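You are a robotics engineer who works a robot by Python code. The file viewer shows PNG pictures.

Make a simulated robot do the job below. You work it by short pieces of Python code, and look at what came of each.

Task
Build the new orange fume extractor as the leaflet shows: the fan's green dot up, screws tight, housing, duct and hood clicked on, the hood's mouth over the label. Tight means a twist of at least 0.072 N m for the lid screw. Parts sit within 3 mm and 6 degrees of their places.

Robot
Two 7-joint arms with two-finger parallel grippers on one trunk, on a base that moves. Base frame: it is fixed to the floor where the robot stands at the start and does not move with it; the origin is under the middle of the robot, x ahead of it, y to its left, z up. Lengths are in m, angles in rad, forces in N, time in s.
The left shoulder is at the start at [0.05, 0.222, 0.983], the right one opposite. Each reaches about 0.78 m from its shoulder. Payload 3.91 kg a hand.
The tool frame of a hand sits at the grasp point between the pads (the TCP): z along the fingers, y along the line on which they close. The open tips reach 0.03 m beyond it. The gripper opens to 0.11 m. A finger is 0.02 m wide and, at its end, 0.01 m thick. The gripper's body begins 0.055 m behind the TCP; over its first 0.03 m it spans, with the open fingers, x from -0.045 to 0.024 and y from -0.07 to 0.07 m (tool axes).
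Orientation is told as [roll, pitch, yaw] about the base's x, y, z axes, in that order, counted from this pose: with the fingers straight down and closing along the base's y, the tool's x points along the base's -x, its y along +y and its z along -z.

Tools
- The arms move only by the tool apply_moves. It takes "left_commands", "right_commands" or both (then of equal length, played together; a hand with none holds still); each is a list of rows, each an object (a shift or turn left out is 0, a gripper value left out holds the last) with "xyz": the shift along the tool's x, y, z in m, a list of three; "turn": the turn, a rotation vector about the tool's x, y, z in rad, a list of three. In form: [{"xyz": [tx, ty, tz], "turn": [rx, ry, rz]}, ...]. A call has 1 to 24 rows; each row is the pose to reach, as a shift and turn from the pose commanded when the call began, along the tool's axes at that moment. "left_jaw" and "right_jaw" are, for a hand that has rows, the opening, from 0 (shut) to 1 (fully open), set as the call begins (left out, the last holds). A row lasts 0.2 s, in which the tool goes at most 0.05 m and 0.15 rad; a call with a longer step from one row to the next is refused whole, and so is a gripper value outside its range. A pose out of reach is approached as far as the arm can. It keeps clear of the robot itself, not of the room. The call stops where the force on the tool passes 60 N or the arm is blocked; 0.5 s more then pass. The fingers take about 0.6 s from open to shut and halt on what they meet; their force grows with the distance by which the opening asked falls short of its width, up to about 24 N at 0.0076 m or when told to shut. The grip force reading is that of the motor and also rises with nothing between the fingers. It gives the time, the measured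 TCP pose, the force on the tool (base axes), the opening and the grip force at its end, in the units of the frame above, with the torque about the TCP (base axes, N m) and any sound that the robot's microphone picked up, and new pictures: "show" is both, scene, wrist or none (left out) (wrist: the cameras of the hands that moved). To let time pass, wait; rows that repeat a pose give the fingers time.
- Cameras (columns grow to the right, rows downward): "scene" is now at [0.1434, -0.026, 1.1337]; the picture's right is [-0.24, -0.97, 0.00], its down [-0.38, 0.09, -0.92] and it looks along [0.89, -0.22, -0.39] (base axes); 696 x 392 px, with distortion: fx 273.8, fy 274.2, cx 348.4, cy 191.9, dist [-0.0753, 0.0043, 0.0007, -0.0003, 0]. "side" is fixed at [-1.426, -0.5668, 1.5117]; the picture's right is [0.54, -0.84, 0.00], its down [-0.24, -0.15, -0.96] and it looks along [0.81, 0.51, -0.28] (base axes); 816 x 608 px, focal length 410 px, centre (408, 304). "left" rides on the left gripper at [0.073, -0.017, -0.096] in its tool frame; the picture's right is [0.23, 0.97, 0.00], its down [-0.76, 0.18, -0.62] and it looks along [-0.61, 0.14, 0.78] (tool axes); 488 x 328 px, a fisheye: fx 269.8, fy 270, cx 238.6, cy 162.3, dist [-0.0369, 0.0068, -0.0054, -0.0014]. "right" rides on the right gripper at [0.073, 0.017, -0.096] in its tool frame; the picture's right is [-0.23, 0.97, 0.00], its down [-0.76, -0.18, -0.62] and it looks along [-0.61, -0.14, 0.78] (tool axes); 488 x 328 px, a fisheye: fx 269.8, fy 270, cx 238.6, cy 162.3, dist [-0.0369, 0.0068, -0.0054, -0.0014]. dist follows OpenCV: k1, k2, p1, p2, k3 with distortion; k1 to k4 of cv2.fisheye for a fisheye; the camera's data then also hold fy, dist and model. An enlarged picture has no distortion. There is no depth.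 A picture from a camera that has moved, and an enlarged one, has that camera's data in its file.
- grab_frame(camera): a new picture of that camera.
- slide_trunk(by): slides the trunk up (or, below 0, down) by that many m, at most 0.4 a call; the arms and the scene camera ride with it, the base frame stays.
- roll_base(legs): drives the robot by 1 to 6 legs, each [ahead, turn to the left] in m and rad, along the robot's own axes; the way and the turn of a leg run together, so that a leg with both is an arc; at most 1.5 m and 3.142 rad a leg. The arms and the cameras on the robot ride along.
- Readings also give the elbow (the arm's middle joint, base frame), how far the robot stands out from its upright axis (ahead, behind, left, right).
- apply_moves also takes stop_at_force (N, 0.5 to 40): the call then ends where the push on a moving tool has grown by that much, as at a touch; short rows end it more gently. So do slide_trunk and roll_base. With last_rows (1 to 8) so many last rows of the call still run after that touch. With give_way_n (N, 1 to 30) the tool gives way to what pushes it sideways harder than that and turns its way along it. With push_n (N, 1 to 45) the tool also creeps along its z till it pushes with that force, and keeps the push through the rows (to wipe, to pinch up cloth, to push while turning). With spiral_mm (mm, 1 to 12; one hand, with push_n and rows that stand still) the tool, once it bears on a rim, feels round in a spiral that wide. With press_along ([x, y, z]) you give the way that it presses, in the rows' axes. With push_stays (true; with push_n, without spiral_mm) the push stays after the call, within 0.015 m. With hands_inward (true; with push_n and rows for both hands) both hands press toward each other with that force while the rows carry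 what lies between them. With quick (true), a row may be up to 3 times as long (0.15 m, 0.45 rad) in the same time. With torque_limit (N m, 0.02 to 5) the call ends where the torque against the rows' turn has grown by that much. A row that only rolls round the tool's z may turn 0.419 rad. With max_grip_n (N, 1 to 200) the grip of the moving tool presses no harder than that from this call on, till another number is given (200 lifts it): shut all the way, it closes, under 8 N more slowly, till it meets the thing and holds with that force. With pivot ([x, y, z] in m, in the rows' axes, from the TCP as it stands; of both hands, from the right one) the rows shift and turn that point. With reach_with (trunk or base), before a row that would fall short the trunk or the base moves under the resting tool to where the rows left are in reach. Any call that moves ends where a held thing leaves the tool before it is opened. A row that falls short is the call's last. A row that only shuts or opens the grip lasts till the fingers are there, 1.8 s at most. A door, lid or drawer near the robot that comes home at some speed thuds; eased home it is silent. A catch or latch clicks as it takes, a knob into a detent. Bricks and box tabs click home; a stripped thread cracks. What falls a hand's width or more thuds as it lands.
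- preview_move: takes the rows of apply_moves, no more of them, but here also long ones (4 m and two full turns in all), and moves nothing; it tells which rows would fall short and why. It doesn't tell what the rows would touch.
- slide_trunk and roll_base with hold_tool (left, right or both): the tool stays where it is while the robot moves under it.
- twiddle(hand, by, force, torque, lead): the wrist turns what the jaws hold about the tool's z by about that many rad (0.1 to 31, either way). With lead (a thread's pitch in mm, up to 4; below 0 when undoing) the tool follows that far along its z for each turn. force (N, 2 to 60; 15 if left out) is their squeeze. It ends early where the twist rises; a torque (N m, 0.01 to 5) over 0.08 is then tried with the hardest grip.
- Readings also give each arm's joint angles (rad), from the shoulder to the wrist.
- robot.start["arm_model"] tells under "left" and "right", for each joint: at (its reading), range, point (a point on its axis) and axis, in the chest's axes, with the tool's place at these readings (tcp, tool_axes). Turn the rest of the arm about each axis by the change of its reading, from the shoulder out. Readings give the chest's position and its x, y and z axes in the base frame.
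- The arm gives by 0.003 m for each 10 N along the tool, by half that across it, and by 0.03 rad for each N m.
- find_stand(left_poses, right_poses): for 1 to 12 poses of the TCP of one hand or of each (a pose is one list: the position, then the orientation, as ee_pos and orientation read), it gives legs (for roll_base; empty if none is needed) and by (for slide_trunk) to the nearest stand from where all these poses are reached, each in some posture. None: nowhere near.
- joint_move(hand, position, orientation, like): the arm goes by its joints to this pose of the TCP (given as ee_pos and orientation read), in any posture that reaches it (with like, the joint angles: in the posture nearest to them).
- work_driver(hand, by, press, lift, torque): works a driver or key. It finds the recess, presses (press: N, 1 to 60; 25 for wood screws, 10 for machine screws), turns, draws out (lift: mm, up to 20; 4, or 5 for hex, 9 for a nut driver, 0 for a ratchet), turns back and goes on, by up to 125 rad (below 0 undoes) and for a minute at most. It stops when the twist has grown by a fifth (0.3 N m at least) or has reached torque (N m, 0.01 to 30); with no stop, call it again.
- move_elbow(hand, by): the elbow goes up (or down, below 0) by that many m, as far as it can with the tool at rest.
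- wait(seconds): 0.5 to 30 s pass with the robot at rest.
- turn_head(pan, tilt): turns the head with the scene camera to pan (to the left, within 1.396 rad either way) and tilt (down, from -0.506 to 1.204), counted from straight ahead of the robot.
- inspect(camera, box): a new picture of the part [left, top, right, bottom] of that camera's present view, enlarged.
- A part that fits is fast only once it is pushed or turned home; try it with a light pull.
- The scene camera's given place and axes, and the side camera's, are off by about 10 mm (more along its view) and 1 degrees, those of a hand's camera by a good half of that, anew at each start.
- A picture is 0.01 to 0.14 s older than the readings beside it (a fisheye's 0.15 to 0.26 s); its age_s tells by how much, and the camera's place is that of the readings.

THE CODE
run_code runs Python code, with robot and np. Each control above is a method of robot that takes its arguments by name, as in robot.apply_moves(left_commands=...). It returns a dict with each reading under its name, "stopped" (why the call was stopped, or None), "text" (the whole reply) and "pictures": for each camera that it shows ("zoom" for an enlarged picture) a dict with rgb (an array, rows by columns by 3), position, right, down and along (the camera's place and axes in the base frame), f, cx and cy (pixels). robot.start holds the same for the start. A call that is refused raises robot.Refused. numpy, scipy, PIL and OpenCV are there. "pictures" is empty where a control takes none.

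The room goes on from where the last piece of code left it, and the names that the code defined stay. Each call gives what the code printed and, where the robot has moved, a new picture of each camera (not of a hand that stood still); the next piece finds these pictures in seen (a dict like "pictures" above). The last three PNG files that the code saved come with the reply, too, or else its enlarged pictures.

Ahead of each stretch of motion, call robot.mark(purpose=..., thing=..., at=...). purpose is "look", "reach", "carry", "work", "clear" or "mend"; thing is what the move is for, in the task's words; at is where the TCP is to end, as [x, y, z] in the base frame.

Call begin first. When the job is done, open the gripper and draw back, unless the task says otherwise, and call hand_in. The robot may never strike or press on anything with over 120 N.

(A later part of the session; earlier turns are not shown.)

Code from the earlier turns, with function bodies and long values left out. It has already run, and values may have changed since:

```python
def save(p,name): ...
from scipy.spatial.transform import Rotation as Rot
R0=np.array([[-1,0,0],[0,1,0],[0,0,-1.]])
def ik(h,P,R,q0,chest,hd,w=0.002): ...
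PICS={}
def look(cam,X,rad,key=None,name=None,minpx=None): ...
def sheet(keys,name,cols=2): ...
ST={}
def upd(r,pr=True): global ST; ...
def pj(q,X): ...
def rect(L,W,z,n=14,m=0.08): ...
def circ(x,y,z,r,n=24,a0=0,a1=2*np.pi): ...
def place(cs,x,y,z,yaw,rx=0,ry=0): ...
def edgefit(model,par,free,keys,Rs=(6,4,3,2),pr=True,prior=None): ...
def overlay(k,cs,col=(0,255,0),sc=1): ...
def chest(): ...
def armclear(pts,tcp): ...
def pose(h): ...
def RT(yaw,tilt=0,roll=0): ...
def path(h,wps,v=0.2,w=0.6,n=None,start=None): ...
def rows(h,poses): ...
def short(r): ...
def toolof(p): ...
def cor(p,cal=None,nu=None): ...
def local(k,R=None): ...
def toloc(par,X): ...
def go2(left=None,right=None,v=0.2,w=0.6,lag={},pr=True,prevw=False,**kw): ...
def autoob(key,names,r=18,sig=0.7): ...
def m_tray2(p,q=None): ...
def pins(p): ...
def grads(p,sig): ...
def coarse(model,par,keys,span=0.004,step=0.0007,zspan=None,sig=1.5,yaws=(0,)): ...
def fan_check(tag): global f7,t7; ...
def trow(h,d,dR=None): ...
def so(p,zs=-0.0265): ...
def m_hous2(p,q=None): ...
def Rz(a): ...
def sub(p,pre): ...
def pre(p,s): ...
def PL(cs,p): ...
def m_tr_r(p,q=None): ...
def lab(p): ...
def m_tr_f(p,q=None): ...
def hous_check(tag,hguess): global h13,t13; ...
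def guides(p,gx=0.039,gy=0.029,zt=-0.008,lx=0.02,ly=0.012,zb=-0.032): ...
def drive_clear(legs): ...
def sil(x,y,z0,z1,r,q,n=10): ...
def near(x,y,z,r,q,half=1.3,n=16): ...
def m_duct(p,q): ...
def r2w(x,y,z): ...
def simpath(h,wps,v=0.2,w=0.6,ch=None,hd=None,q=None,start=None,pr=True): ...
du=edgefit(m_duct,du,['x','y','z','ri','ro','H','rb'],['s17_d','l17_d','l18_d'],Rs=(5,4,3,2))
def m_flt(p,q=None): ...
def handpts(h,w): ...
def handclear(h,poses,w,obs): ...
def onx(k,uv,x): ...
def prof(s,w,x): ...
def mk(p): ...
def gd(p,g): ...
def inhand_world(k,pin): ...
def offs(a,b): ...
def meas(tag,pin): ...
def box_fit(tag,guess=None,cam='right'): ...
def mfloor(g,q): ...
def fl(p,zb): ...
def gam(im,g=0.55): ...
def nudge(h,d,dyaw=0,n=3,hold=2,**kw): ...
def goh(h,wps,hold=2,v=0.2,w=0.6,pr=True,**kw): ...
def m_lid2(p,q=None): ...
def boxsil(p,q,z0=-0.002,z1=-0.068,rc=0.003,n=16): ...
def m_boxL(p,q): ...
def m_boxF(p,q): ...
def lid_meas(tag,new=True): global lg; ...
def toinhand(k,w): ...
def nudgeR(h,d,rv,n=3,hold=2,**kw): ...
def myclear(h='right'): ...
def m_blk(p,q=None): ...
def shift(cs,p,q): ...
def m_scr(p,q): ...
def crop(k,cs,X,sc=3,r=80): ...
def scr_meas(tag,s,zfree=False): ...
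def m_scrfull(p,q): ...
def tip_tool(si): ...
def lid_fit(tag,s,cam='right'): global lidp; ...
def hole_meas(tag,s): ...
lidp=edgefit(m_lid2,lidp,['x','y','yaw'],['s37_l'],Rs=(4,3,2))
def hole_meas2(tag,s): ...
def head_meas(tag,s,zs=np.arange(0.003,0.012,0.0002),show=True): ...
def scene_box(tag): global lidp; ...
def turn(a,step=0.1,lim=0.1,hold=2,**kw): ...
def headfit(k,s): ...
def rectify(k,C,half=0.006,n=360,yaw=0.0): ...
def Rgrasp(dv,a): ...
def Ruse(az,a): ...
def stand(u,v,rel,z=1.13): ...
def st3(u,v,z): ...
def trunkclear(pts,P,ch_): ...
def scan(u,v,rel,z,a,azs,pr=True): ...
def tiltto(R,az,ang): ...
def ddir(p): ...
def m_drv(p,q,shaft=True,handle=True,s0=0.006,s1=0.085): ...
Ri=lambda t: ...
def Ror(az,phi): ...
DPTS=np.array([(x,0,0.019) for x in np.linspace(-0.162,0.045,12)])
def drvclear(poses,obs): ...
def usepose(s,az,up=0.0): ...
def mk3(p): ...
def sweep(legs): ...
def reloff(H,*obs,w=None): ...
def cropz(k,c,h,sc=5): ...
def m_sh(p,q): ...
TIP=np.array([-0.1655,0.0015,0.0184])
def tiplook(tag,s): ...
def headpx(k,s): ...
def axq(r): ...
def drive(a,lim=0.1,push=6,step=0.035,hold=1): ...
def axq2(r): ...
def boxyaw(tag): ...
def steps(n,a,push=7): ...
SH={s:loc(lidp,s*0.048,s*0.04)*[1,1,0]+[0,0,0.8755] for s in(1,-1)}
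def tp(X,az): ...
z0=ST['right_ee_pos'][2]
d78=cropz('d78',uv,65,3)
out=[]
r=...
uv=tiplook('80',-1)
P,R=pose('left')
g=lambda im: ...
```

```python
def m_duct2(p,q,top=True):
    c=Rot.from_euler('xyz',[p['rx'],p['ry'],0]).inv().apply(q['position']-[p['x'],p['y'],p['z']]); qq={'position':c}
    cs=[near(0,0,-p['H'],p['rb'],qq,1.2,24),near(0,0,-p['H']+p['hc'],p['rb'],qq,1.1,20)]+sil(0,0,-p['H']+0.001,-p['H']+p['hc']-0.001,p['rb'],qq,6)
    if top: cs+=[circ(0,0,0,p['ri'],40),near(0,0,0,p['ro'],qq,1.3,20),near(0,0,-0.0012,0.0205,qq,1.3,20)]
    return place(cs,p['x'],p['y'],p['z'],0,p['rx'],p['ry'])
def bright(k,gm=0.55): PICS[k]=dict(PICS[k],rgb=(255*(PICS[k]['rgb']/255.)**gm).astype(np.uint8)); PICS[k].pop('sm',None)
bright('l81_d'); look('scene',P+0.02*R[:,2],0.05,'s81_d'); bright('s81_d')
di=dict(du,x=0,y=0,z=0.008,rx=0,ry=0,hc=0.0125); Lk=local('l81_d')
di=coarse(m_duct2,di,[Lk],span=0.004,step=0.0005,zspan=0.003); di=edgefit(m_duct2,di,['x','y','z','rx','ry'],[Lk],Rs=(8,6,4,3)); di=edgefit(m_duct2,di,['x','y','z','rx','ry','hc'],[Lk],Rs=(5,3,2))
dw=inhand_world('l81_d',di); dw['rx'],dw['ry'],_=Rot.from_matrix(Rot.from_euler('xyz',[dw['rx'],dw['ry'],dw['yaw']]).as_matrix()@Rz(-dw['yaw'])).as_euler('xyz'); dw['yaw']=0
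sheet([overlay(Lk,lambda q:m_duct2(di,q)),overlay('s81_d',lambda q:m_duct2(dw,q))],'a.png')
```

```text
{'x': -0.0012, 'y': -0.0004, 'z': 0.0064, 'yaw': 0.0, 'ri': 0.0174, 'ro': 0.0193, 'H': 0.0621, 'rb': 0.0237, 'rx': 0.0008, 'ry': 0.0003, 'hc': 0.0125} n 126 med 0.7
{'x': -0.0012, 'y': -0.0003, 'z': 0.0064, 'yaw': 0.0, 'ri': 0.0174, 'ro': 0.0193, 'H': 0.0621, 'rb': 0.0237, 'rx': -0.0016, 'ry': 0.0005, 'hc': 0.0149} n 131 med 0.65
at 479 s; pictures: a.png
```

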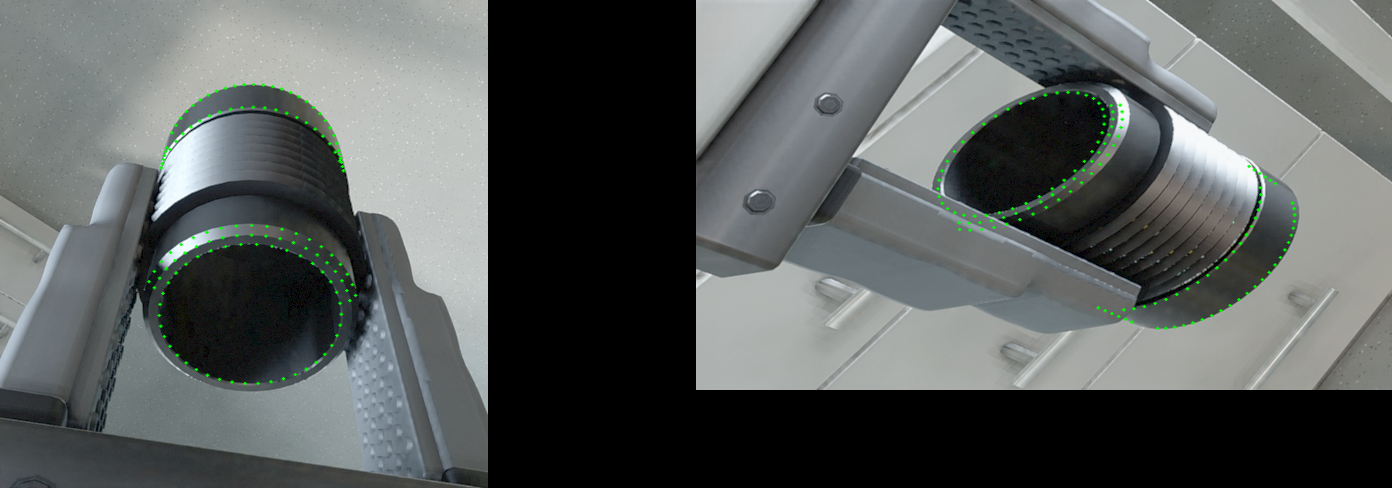

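```python
ch,hd=chest(); P,R=pose('right'); tipnow=P+R@TIP
Ptr=r2w(0.42,-0.30,1.285)
wR=[tp(tipnow+[0,0,0.05],53),(r2w(0.44,-0.14,1.19),Ror(hd+0.6,1.54)),(Ptr,Ror(hd+0.35,1.45))]
q=np.array(ST['right_joint angles'])
for Pp,Rr in path('right',wR,start=tp(tipnow+[0,0,0.012],52.5)):
    q,e,pts=ik('right',Pp,Rr,q,ch,hd); print(round(e,4),q.round(2),((pts[3]-ch*[1,1,0])@Rz(hd)).round(2),round(armclear(pts,Pp),3))
yD=1.95; RD=RT(yD); M=RD@R0.T
Cc=np.array([lidp['x'],lidp['y'],0.8857])
Pd=Cc+[0,0,0.007]-M@np.array([di['x'],di['y'],di['z']-di['H']]); print(Pd)
PLf,RLf=pose('left')
wL=[(np.array([0.50,0.33,1.005]),RD),(Pd+[-0.02,0.025,0.035],RD),(Pd,RD)]
ql=simpath('left',wL); print(ql.round(2)); print(ik('left',Pd-[0,0,0.022],RD,ql,ch,hd)[:2])
print(robot.preview_move(left_commands=rows('left',path('left',wL+[(Pd-[0,0,0.025],RD)])))['text'])
```

```text
0.0 [ 1.12  0.94 -1.3   2.29 -0.12 -0.6  -1.74] [ 0.23 -0.45  1.05] 0.255
0.0 [ 1.22  0.94 -1.31  2.32  0.   -0.64 -1.78] [ 0.23 -0.45  1.07] 0.259
0.0 [ 1.32  1.   -1.3   2.36  0.14 -0.67 -1.81] [ 0.22 -0.46  1.09] 0.271
0.0 [ 1.42  1.11 -1.28  2.4   0.3  -0.66 -1.85] [ 0.2  -0.48  1.11] 0.292
0.0 [ 1.53  1.23 -1.27  2.42  0.5  -0.63 -1.93] [ 0.17 -0.5   1.13] 0.319
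0.0 [ 1.62  1.32 -1.24  2.42  0.71 -0.63 -2.04] [ 0.14 -0.51  1.14] 0.34
0.0 [ 1.7   1.4  -1.21  2.4   0.93 -0.65 -2.18] [ 0.12 -0.51  1.15] 0.359
0.0 [ 1.75  1.47 -1.17  2.36  1.12 -0.69 -2.32] [ 0.1  -0.52  1.15] 0.366
0.0 [ 1.79  1.52 -1.14  2.31  1.27 -0.73 -2.45] [ 0.08 -0.52  1.15] 0.354
0.0 [ 1.82  1.55 -1.11  2.26  1.38 -0.77 -2.55] [ 0.07 -0.52  1.15] 0.342
0.0 [ 1.84  1.58 -1.1   2.21  1.45 -0.81 -2.63] [ 0.06 -0.52  1.14] 0.333
[0.6436 0.16   0.9485]
[[ 0.    -0.467  0.293  1.177  0.756 -0.332]
 [ 0.    -0.434  0.292  1.193  0.733 -0.27 ]
 [ 0.    -0.397  0.286  1.208  0.706 -0.213]
 [ 0.    -0.36   0.275  1.22   0.677 -0.166]
 [ 0.    -0.323  0.259  1.228  0.646 -0.13 ]
 [ 0.    -0.289  0.238  1.233  0.614 -0.109]
 [ 0.    -0.257  0.215  1.235  0.581 -0.103]
 [ 0.    -0.228  0.187  1.234  0.546 -0.116]
 [ 0.    -0.201  0.156  1.229  0.51  -0.142]
 [ 0.    -0.18   0.125  1.221  0.476 -0.18 ]
 [ 0.    -0.164  0.094  1.211  0.447 -0.226]
 [ 0.    -0.154  0.066  1.201  0.424 -0.274]
 [ 0.    -0.146  0.043  1.187  0.405 -0.317]
 [ 0.    -0.141  0.025  1.171  0.39  -0.354]]
[ 1.73 -0.23 -1.86  0.86 -1.24  1.44 -0.35]
(array([ 1.6925, -0.2313, -1.8775,  0.8575, -1.2586,  1.4005, -0.3515]), np.float64(1.0111757562910531e-06))
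every row is in reach
at 479 s; pictures: scene, side
```

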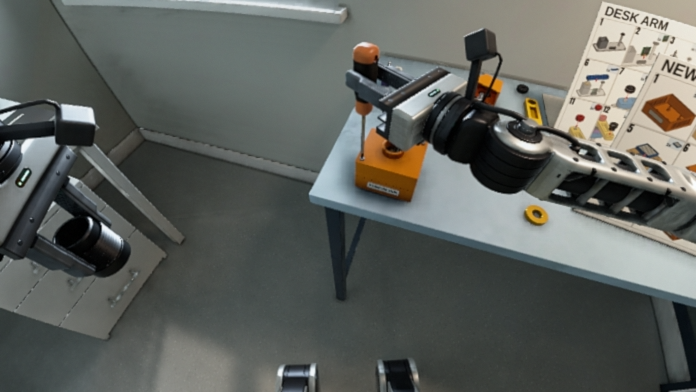

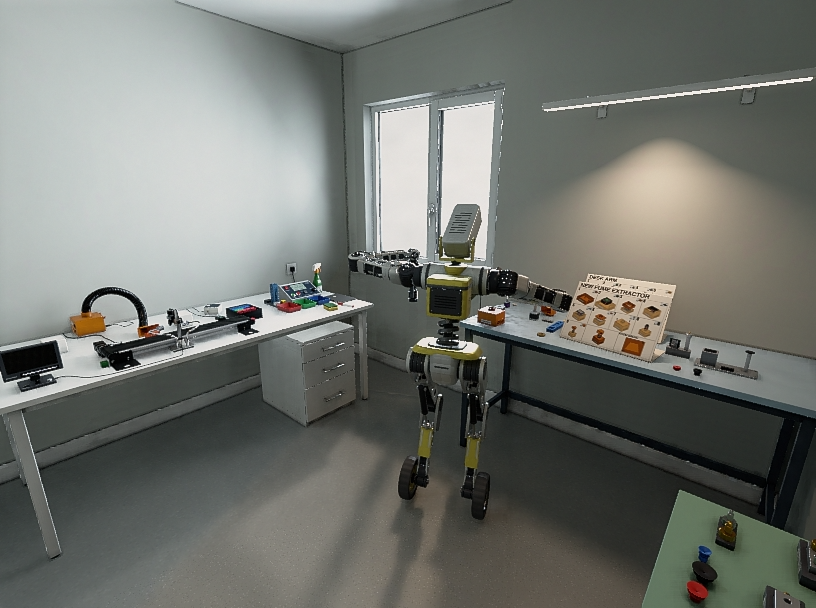

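```python
Ptr=r2w(0.41,-0.31,1.285); wR[-1]=(Ptr,Ror(hd+0.4,1.45))
pr_=path('right',wR,start=tp(tipnow+[0,0,0.012],52.5)); pl_=[pose('left')]*3+path('left',wL); N=max(len(pr_),len(pl_)); pr_+=pr_[-1:]*(N-len(pr_)); pl_+=pl_[-1:]*(N-len(pl_))
HR=np.vstack([handpts('right',0.033),DPTS]); HL=handpts('left',0.046)
cl=[np.linalg.norm((HR@a[1].T+a[0])[:,None]-(HL@b[1].T+b[0])[None],axis=2).min() for a,b in zip(pr_,pl_)]; print(N,np.round(cl,2))
if min(cl)>0.07:
    robot.mark(purpose='clear',thing='second lid screw',at=list(Ptr))
    rw=[{'xyz':[0.001,0,0],'turn':[0.008,0,0]},{'xyz':[0.005,0,0],'turn':[0.012,0,0]},{'xyz':[0.012,0,0],'turn':[0.015,0,0]}]
    r=upd(robot.apply_moves(right_commands=rw,pivot=[float(x) for x in TIP]),False)
    look('scene',SH[-1],0.012,'s82_2')
    robot.mark(purpose='carry',thing='duct',at=list(Pd-[0,0,0.021]))
    pr_=path('right',wR); pl_=[pose('left')]*3+path('left',wL); N=max(len(pr_),len(pl_))+2; pr_+=pr_[-1:]*(N-len(pr_)); pl_+=pl_[-1:]*(N-len(pl_))
    r=upd(robot.apply_moves(right_commands=rows('right',pr_),left_commands=rows('left',pl_)),False); short(r); print(r['stands out'])
    look('left',Cc+[0,0,0.005],0.085,'l82_w'); look('scene',Cc+[0,0,0.02],0.05,'s82_c'); look('side',Cc+[0,0,0.02],0.06,'d82_c')
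    sheet(['l82_w','s82_c'],'a.png'); save(PICS['d82_c'],'b.png'); save(PICS['s82_2'],'c.png')
```

```text
17 [0.22 0.22 0.23 0.24 0.24 0.24 0.25 0.25 0.26 0.26 0.26 0.22 0.19 0.17 0.16 0.15 0.15]
t 484.3 stopped: None
  > left joints allow a turn about the tool's z of: [2.618, -3.491]
  > right joints allow a turn about the tool's z of: [5.76, -0.175]
  > stops so far: 2
  left [0.6412, 0.158, 0.9479] [0.001, -0.001, 1.948] F [-0.3, 0.4, 0.2] T [-0.02, 0.0, -0.01] w 0.0455 g 23.7 
     q [1.726, -0.232, -1.852, 0.86, -1.246, 1.435, -0.349] el [0.4363, 0.3601, 1.1698]
  right [0.6037, -0.0617, 1.2862] [0.0, 1.456, -2.532] F [0.4, 0.3, -0.8] T [0.01, -0.02, -0.01] w 0.033 g 24.8 
     q [1.852, 1.644, -1.117, 2.189, 1.627, -0.752, -2.803] el [0.2898, -0.3394, 1.139]
  chest [0.1401, 0.1595, 1.1311]
[0.551, 0.293, 0.293, 0.582]
at 484 s; pictures: scene, right, left, side, a.png, b.png, c.png
```

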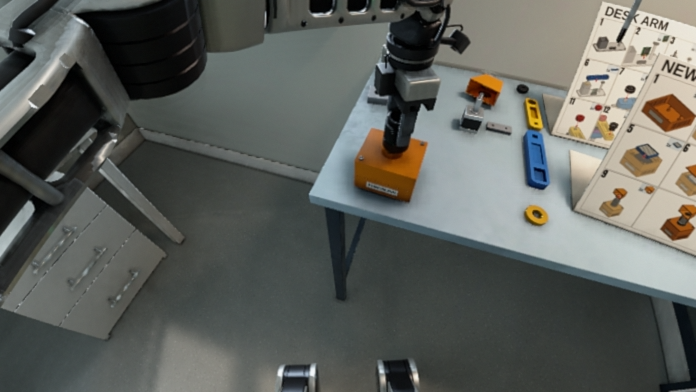

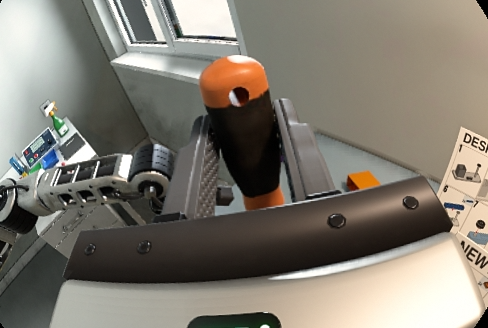

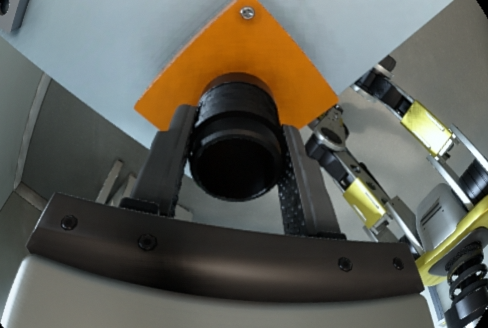

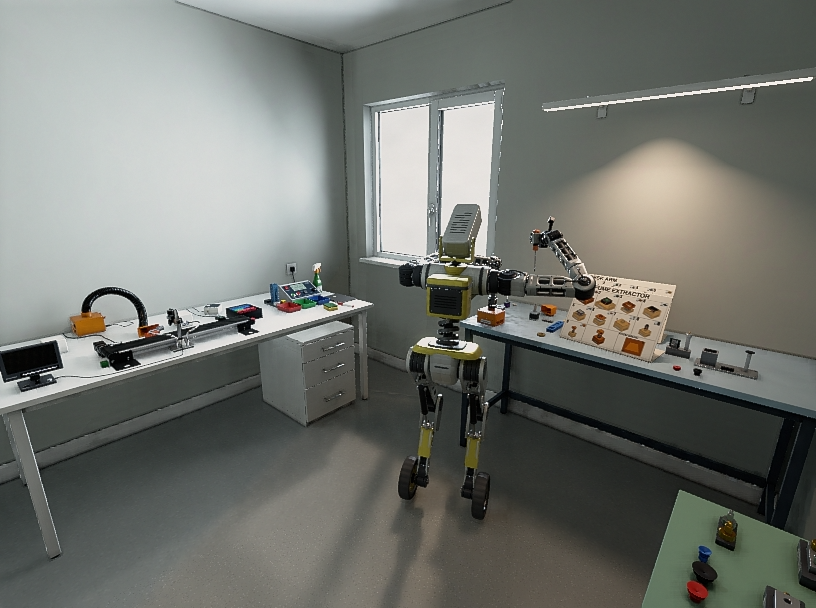

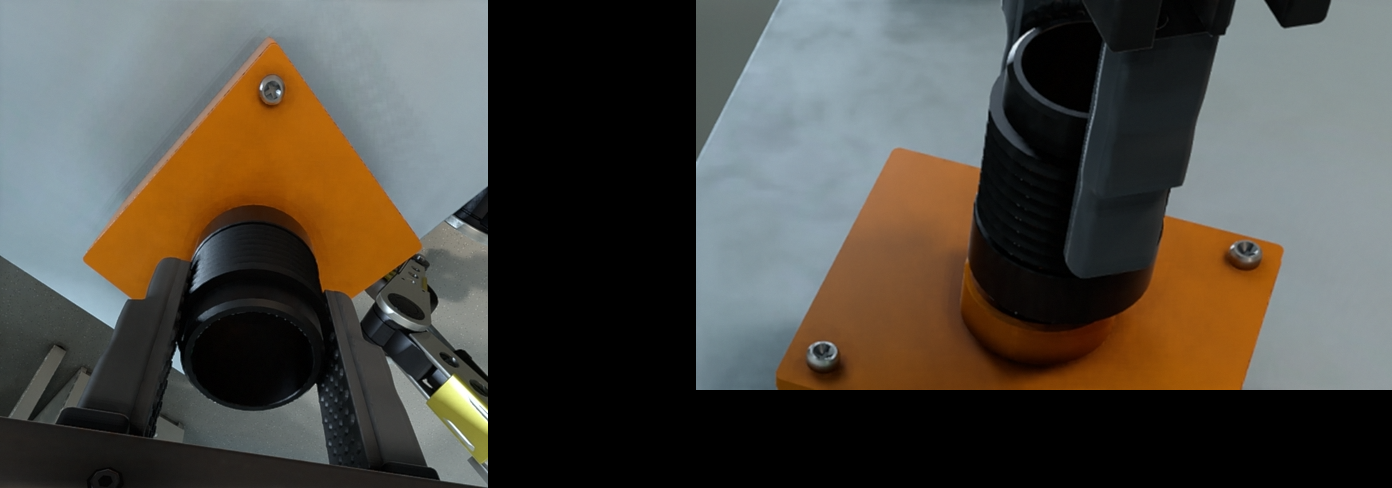

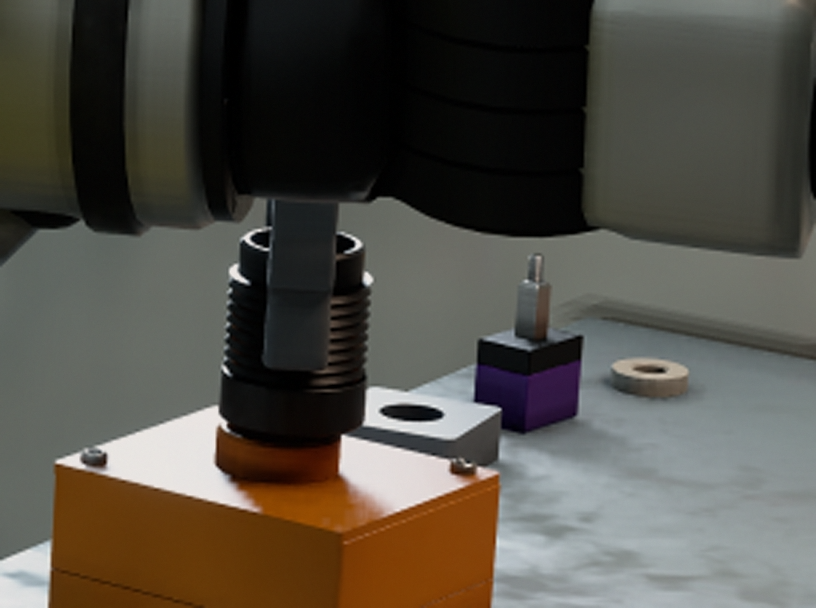

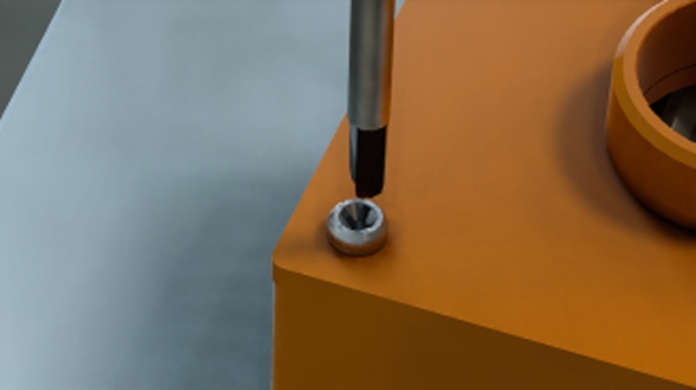

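```python
def m_lid3(p,q=None): return PL(rect(p['L'],p['W'],0,n=30,m=0.05),p)
def duct_meas(tag,show=True):
    look('left',Cc+[0,0,0.0],0.085,'l'+tag); look('scene',Cc+[0,0,0.012],0.05,'s'+tag); look('side',Cc+[0,0,0.012],0.05,'d'+tag)
    P,R=pose('left'); look('left',P+0.015*R[:,2],0.05,'ld'+tag); bright('ld'+tag)
    dj=edgefit(m_duct2,di,['x','y','z','rx','ry'],[local('ld'+tag)],Rs=(6,4,3,2),pr=False)
    l=coarse(m_lid3,lidp,['l'+tag],span=0.004,step=0.0005,zspan=0.002); l=edgefit(m_lid3,l,['x','y','z','yaw'],['l'+tag],Rs=(4,3,2,2),pr=False)
    Pt,Rt=toolof('l'+tag); M=Rt@R0.T; ax=M@Rot.from_euler('xyz',[dj['rx'],dj['ry'],0]).apply([0,0,1]); B=Pt+M@[dj['x'],dj['y'],dj['z']]-dj['H']*ax
    o=np.array([l['x'],l['y'],l['z']])-B; print('lid centre - duct bottom',(1000*o).round(2),'axis',ax.round(4),'in hand',[round(float(dj[k]),4) for k in('x','y','z','rx','ry')],'lid',[round(float(l[k]),4) for k in('x','y','z','yaw')])
    return o,l,B
o,l,B=duct_meas('83')
mc=lambda p,q:[near(p['x'],p['y'],p['z'],0.0205,q,1.2,24)]+sil(p['x'],p['y'],p['z']+0.001,p['z']+0.009,0.0205,q,8)
mb=lambda p,q:[near(p['x'],p['y'],p['z'],di['rb'],q,1.2,24)]+sil(p['x'],p['y'],p['z']+0.001,p['z']+0.013,di['rb'],q,8)
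def cross(tag,l,B,cf=True):
    ims=[];obs=[]
    for k in('s'+tag,'d'+tag):
        c=dict(x=l['x'],y=l['y'],z=0.8711,yaw=0); c=coarse(mc,c,[k],span=0.004,step=0.0004,zspan=0.00001); c=edgefit(mc,c,['y','z'],[k],Rs=(4,3,2),pr=False)
        b=dict(x=B[0],y=B[1],z=B[2],yaw=0); b=coarse(mb,b,[k],span=0.004,step=0.0004,zspan=0.00001); b=edgefit(mb,b,['y','z'],[k],Rs=(4,3,2),pr=False)
        q=cor(PICS[k]); obs.append((k,pj(q,[c['x'],c['y'],c['z']])[0],pj(q,[b['x'],b['y'],b['z']])[0])); ims.append(overlay(k,lambda q:mc(c,q)+mb(b,q))[:520,:700])
    x=reloff(np.array([l['x'],l['y'],0.8711]),*obs); sheet(ims,'b.png'); return x
x=cross('83',l,B); save(overlay('l83',m_lid3(l)),'a.png')
```

```text
lid centre - duct bottom [ -1.15   4.66 -18.47] axis [0.0039 0.0033 1.    ] in hand [-0.0011, -0.0004, 0.0063, 0.0038, 0.0014] lid [0.642, 0.162, 0.8725, -1.7914]
tip - head [ 2.86 -3.54 17.96] res [-0.01  0.01  0.03 -0.02]
at 484 s; pictures: b.png, a.png
```

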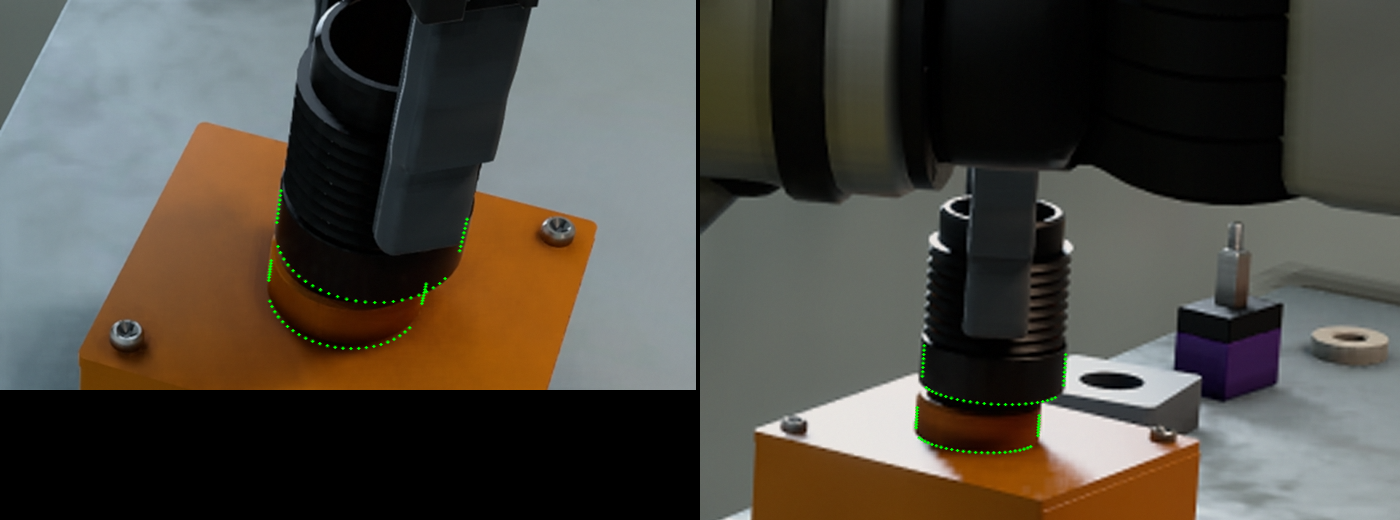

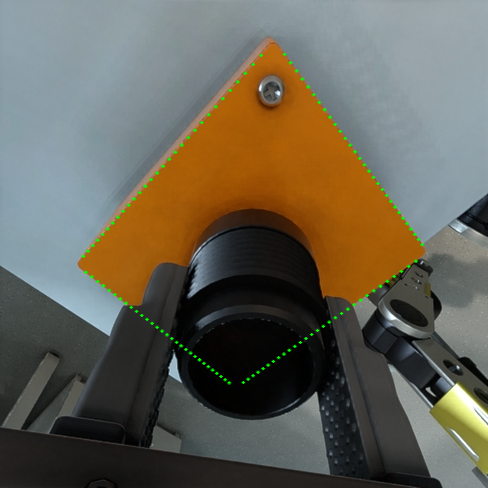

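```python
lidp.update(x=l['x'],y=l['y']-0.0005,yaw=l['yaw']); Cc=np.array([lidp['x'],lidp['y'],0.8857])
r=nudge('left',[-0.0012,0.0037,-0.002],n=3,hold=2)
o,l,B=duct_meas('84'); x=cross('84',l,B)
```

```text
lid centre - duct bottom [ -0.63   0.08 -16.23] axis [0.0069 0.0053 1.    ] in hand [-0.001, -0.0004, 0.0062, 0.0058, 0.0019] lid [0.6406, 0.161, 0.8724, -1.791]
tip - head [ 3.05  0.09 14.09] res [-0.39  0.25  0.84 -0.45]
at 485 s; pictures: scene, left, side, b.png
```

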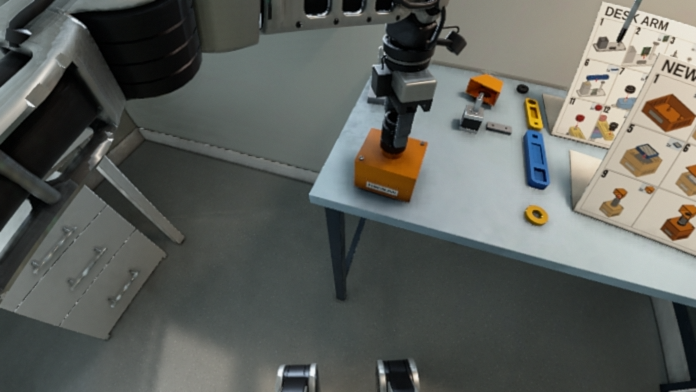

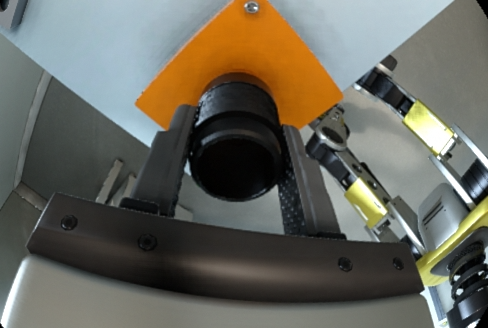

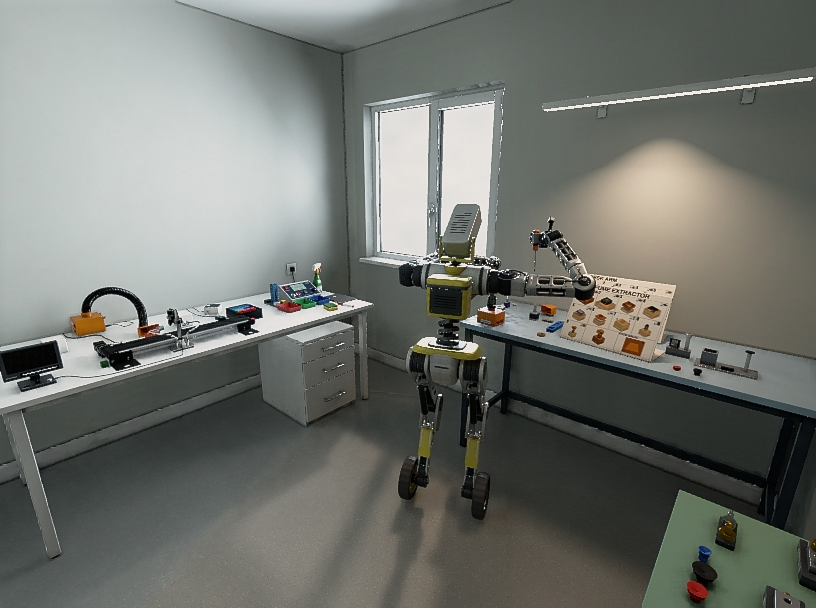

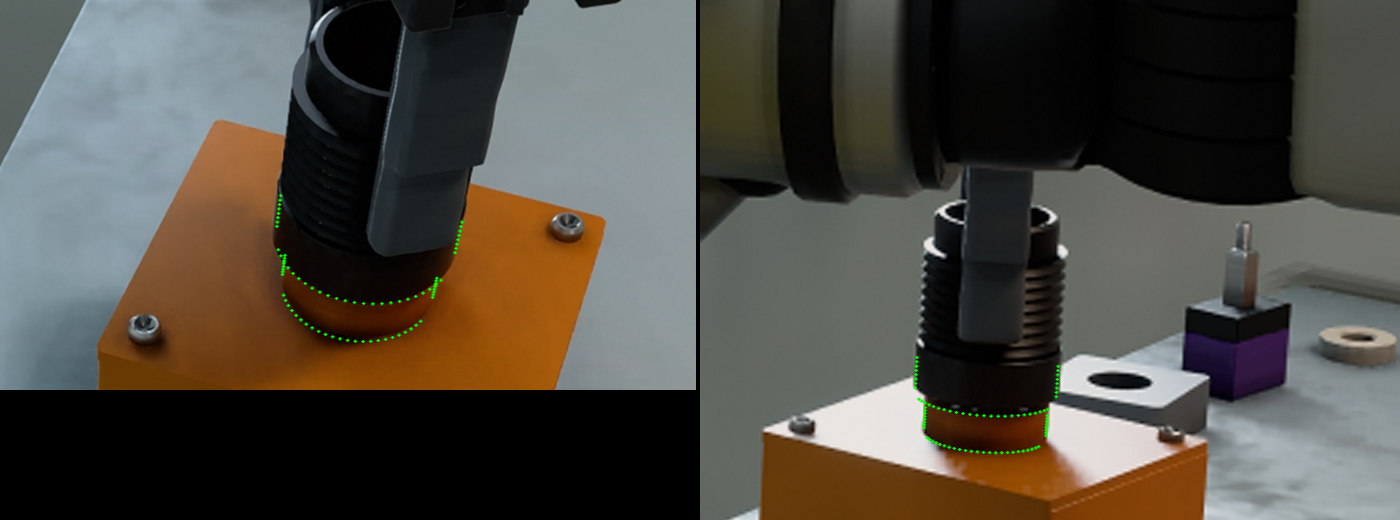

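```python
robot.mark(purpose='work',thing='duct',at=[lidp['x'],lidp['y'],0.928])
z0=ST['left_ee_pos'][2]
rw=[trow('left',[-0.0006,0,0])]*9
r=upd(robot.apply_moves(left_commands=rw,push_n=4),False); short(r); print(r['left_mean force'],'sank',z0-r['left_ee_pos'][2])
o,l,B=duct_meas('85'); sheet(['s85',PICS['d85']['rgb'][130:520,:700]],'b.png')
```

```text
t 487.4 stopped: None
  > left joints allow a turn about the tool's z of: [2.618, -3.491]
  > stops so far: 2
  left [0.6402, 0.1623, 0.9302] [0.001, -0.001, 1.948] F [0.0, -0.7, 0.5] T [-0.02, -0.01, -0.02] w 0.0455 g 24.1 
     q [1.698, -0.218, -1.869, 0.883, -1.262, 1.403, -0.34] el [0.4386, 0.361, 1.1611]
  right [0.6039, -0.062, 1.286] [-0.004, 1.454, -2.536] F [-0.9, -1.2, -1.1] T [0.0, -0.02, 0.01] w 0.033 g 23.5 
     q [1.852, 1.644, -1.117, 2.189, 1.625, -0.752, -2.803] el [0.2898, -0.3394, 1.139]
  chest [0.1403, 0.1594, 1.131]
[0.03, -0.07, -0.33] sank 0.015199999999999991
lid centre - duct bottom [-0.22  0.45 -3.23] axis [-0.0005  0.0011  1.    ] in hand [-0.0012, -0.0004, 0.0064, -0.0028, 0.0009] lid [0.6408, 0.1607, 0.8707, -1.7892]
at 487 s; pictures: scene, left, side, b.png
```

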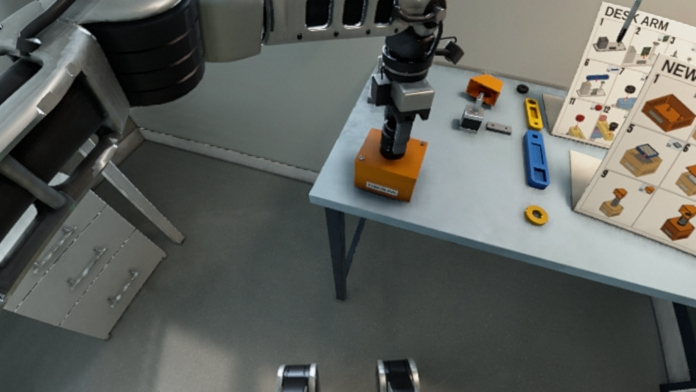

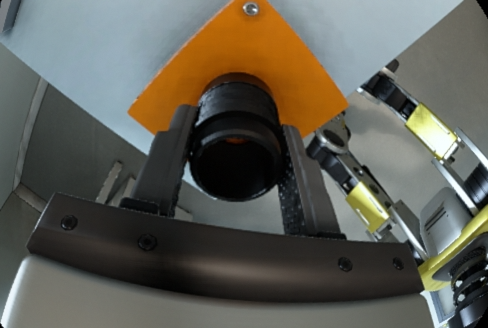

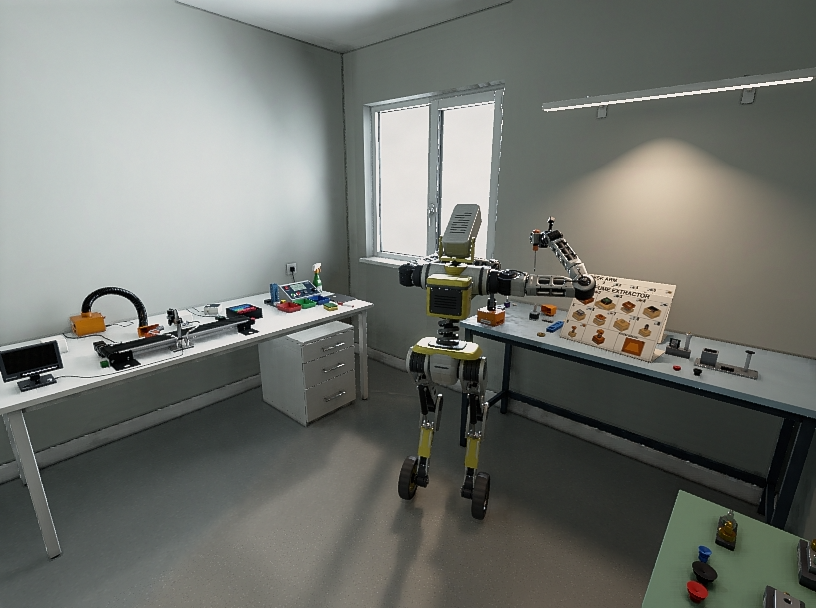

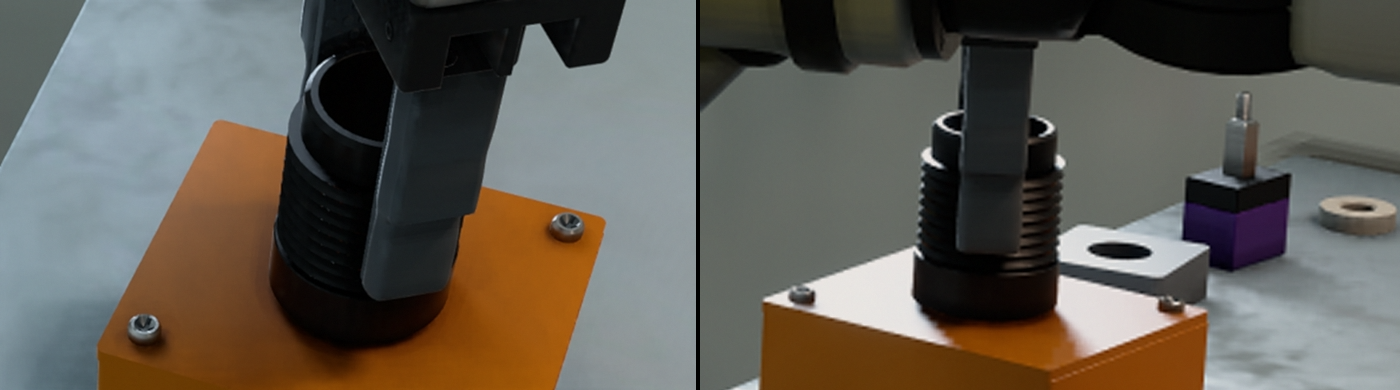

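```python
z0=ST['left_ee_pos'][2]
r=upd(robot.apply_moves(left_commands=[{'xyz':[0,0,0]}]*8,push_n=12),False); short(r); print(r['left_mean force'],'sank',z0-r['left_ee_pos'][2])
o,l,B=duct_meas('86'); sheet(['s86',PICS['d86']['rgb'][130:520,:700]],'b.png')
```

```text
t 489.2 stopped: None
  > left joints allow a turn about the tool's z of: [2.618, -3.491]
  > heard: snap
  > stops so far: 2
  left [0.6411, 0.1622, 0.9292] [0.0, 0.001, 1.948] F [-0.2, 0.9, 11.0] T [0.03, 0.0, -0.03] w 0.0455 g 24.0 
     q [1.695, -0.222, -1.869, 0.878, -1.265, 1.401, -0.342] el [0.4386, 0.3631, 1.1622]
  right [0.6035, -0.0611, 1.2861] [0.003, 1.457, -2.531] F [1.5, 0.0, -0.5] T [0.0, -0.01, -0.02] w 0.033 g 24.3 
     q [1.852, 1.644, -1.117, 2.19, 1.625, -0.752, -2.803] el [0.2898, -0.3394, 1.139]
  chest [0.1395, 0.1595, 1.131]
[-0.36, 0.7, 10.17] sank 0.0010000000000000009
lid centre - duct bottom [-0.21  0.73 -0.27] axis [0.0017 0.0034 1.    ] in hand [-0.0011, -0.0004, 0.0063, 0.0038, 0.0011] lid [0.6415, 0.1616, 0.873, -1.7884]
at 489 s; pictures: scene, side, b.png
```

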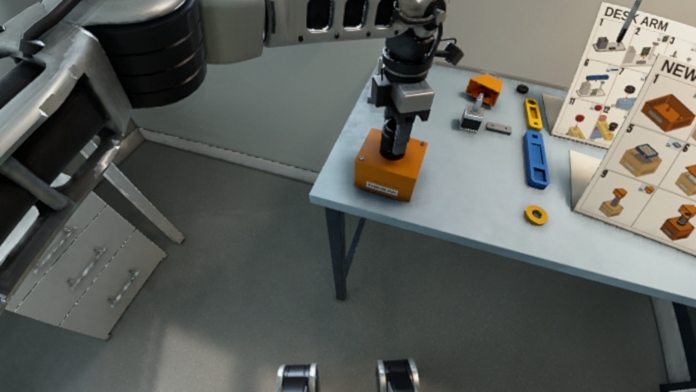

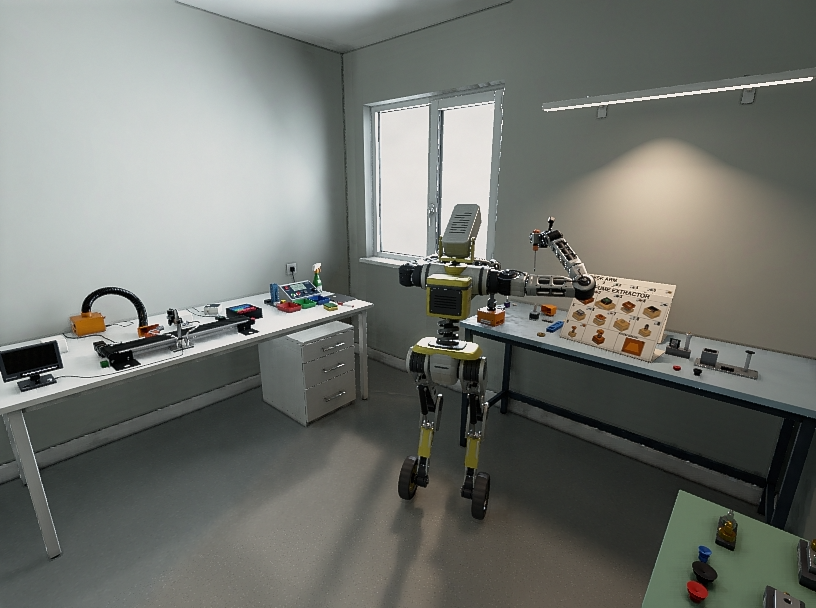

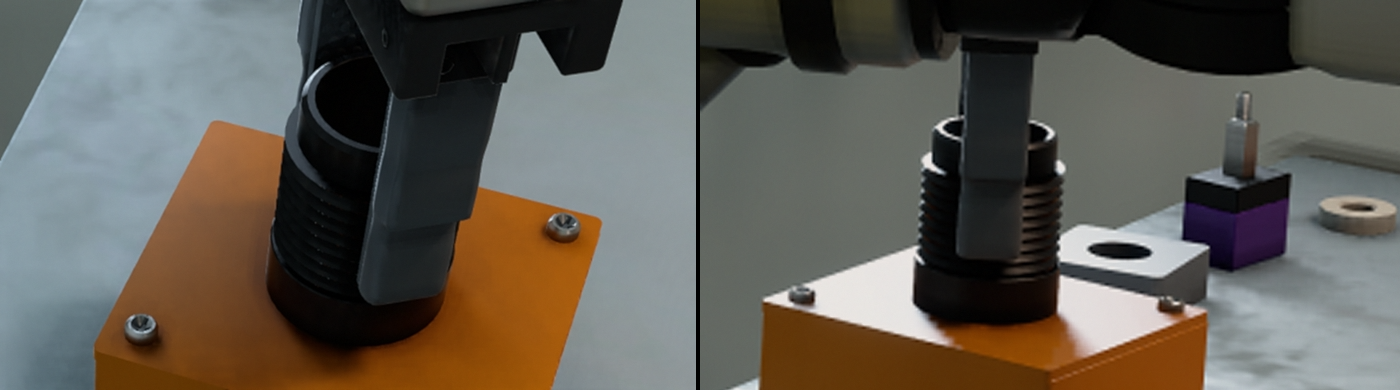

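```python
r=upd(robot.wait(seconds=0.5),False); F0=r['left_mean force'][2]; print('at rest',r['left_mean force'],r['left_ee_pos'])
up=0.002+max(0,F0)*0.0003+0.0013
rw=[{'xyz':[0,0,-up*f]} for f in(0.4,0.75,1,1,1,1)]
r=upd(robot.apply_moves(left_commands=rw),False); short(r); print(up,r['left_mean force'])
o,l,B=duct_meas('87'); sheet(['s87',PICS['d87']['rgb'][130:520,:700]],'b.png')
```

```text
at rest [-0.7, 1.07, 9.88] [0.6411, 0.1622, 0.9292]
t 491.0 stopped: None
  > left joints allow a turn about the tool's z of: [2.618, -3.491]
  > stops so far: 2
  left [0.6404, 0.163, 0.9284] [0.001, 0.003, 1.944] F [-0.8, -1.4, -2.8] T [-0.06, -0.03, -0.06] w 0.0455 g 24.4 
     q [1.696, -0.215, -1.869, 0.89, -1.265, 1.398, -0.34] el [0.4411, 0.3656, 1.1603]
  right [0.6039, -0.0623, 1.2861] [-0.006, 1.455, -2.536] F [0.4, 1.1, -0.6] T [-0.03, -0.03, 0.0] w 0.033 g 23.7 
     q [1.852, 1.644, -1.117, 2.189, 1.627, -0.754, -2.803] el [0.2898, -0.3394, 1.139]
  chest [0.1412, 0.1601, 1.1325]
0.006264 [0.59, -1.5, -1.89]
lid centre - duct bottom [-0.25  0.7  -0.42] axis [0.0022 0.0048 1.    ] in hand [-0.0012, -0.0004, 0.0063, 0.0034, 0.0002] lid [0.6419, 0.1614, 0.872, -1.7931]
at 491 s; pictures: scene, side, b.png
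```

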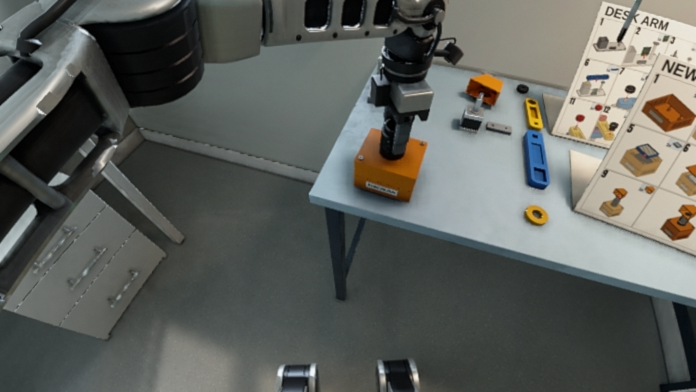

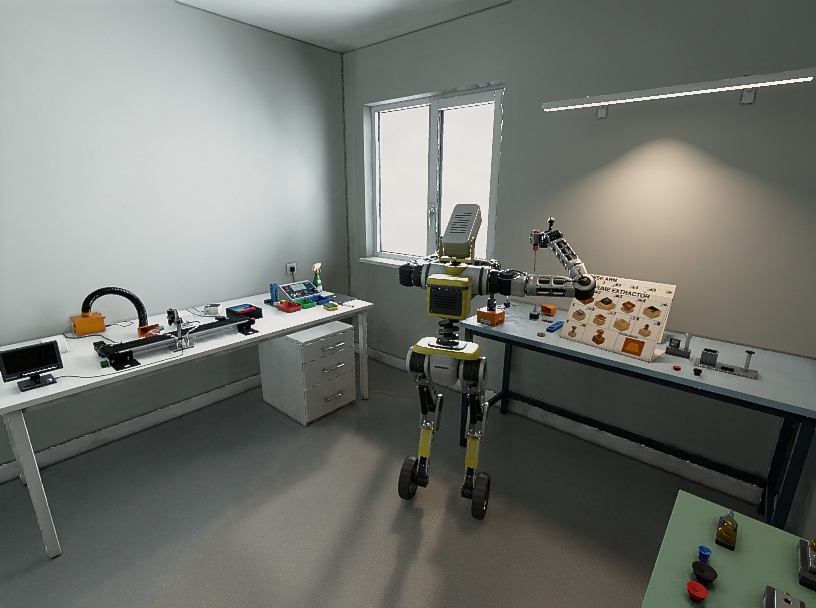

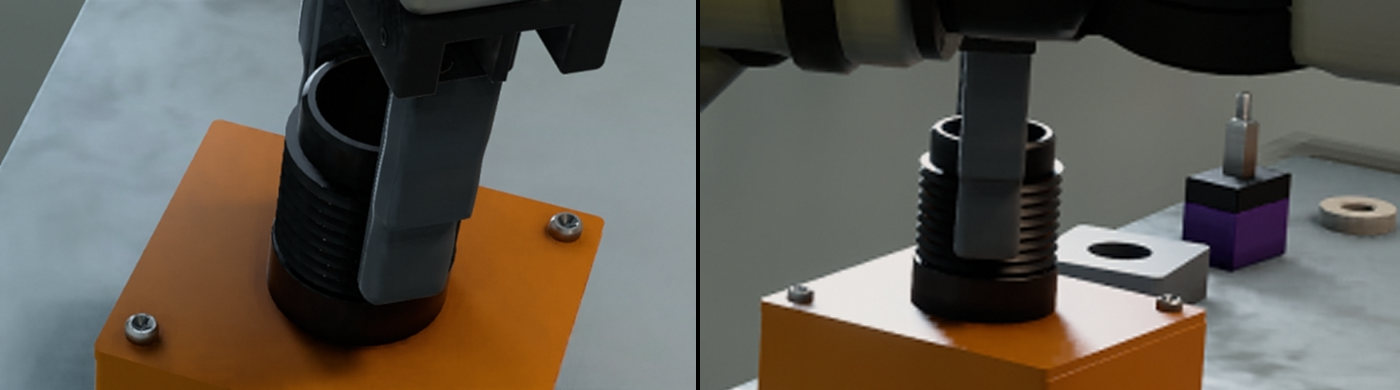

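```python
rw=[{'xyz':[0,0,-0.0025*f]} for f in(0.6,1,1,1,1)]
r=upd(robot.apply_moves(left_commands=rw),False); print(r['left_mean force'],r['left_ee_pos'],r.get('heard'))
o,l,B=duct_meas('88'); sheet(['s88',PICS['d88']['rgb'][130:520,:700]],'b.png')
rw=[{'xyz':[0,0,0.0038*f]} for f in(0.4,0.75,1,1,1)]
r=upd(robot.apply_moves(left_commands=rw),False); print(r['left_mean force'],r['left_ee_pos'],r.get('heard'))
```

```text
[0.17, 0.19, -3.82] [0.6423, 0.1609, 0.9308] None
lid centre - duct bottom [-0.26  0.7  -0.4 ] axis [0.0051 0.0059 1.    ] in hand [-0.0011, -0.0004, 0.0063, 0.0042, 0.0018] lid [0.6407, 0.1619, 0.8739, -1.7896]
[-0.45, -0.29, 1.12] [0.6403, 0.1622, 0.9297] None
at 493 s; pictures: scene, side, b.png
```

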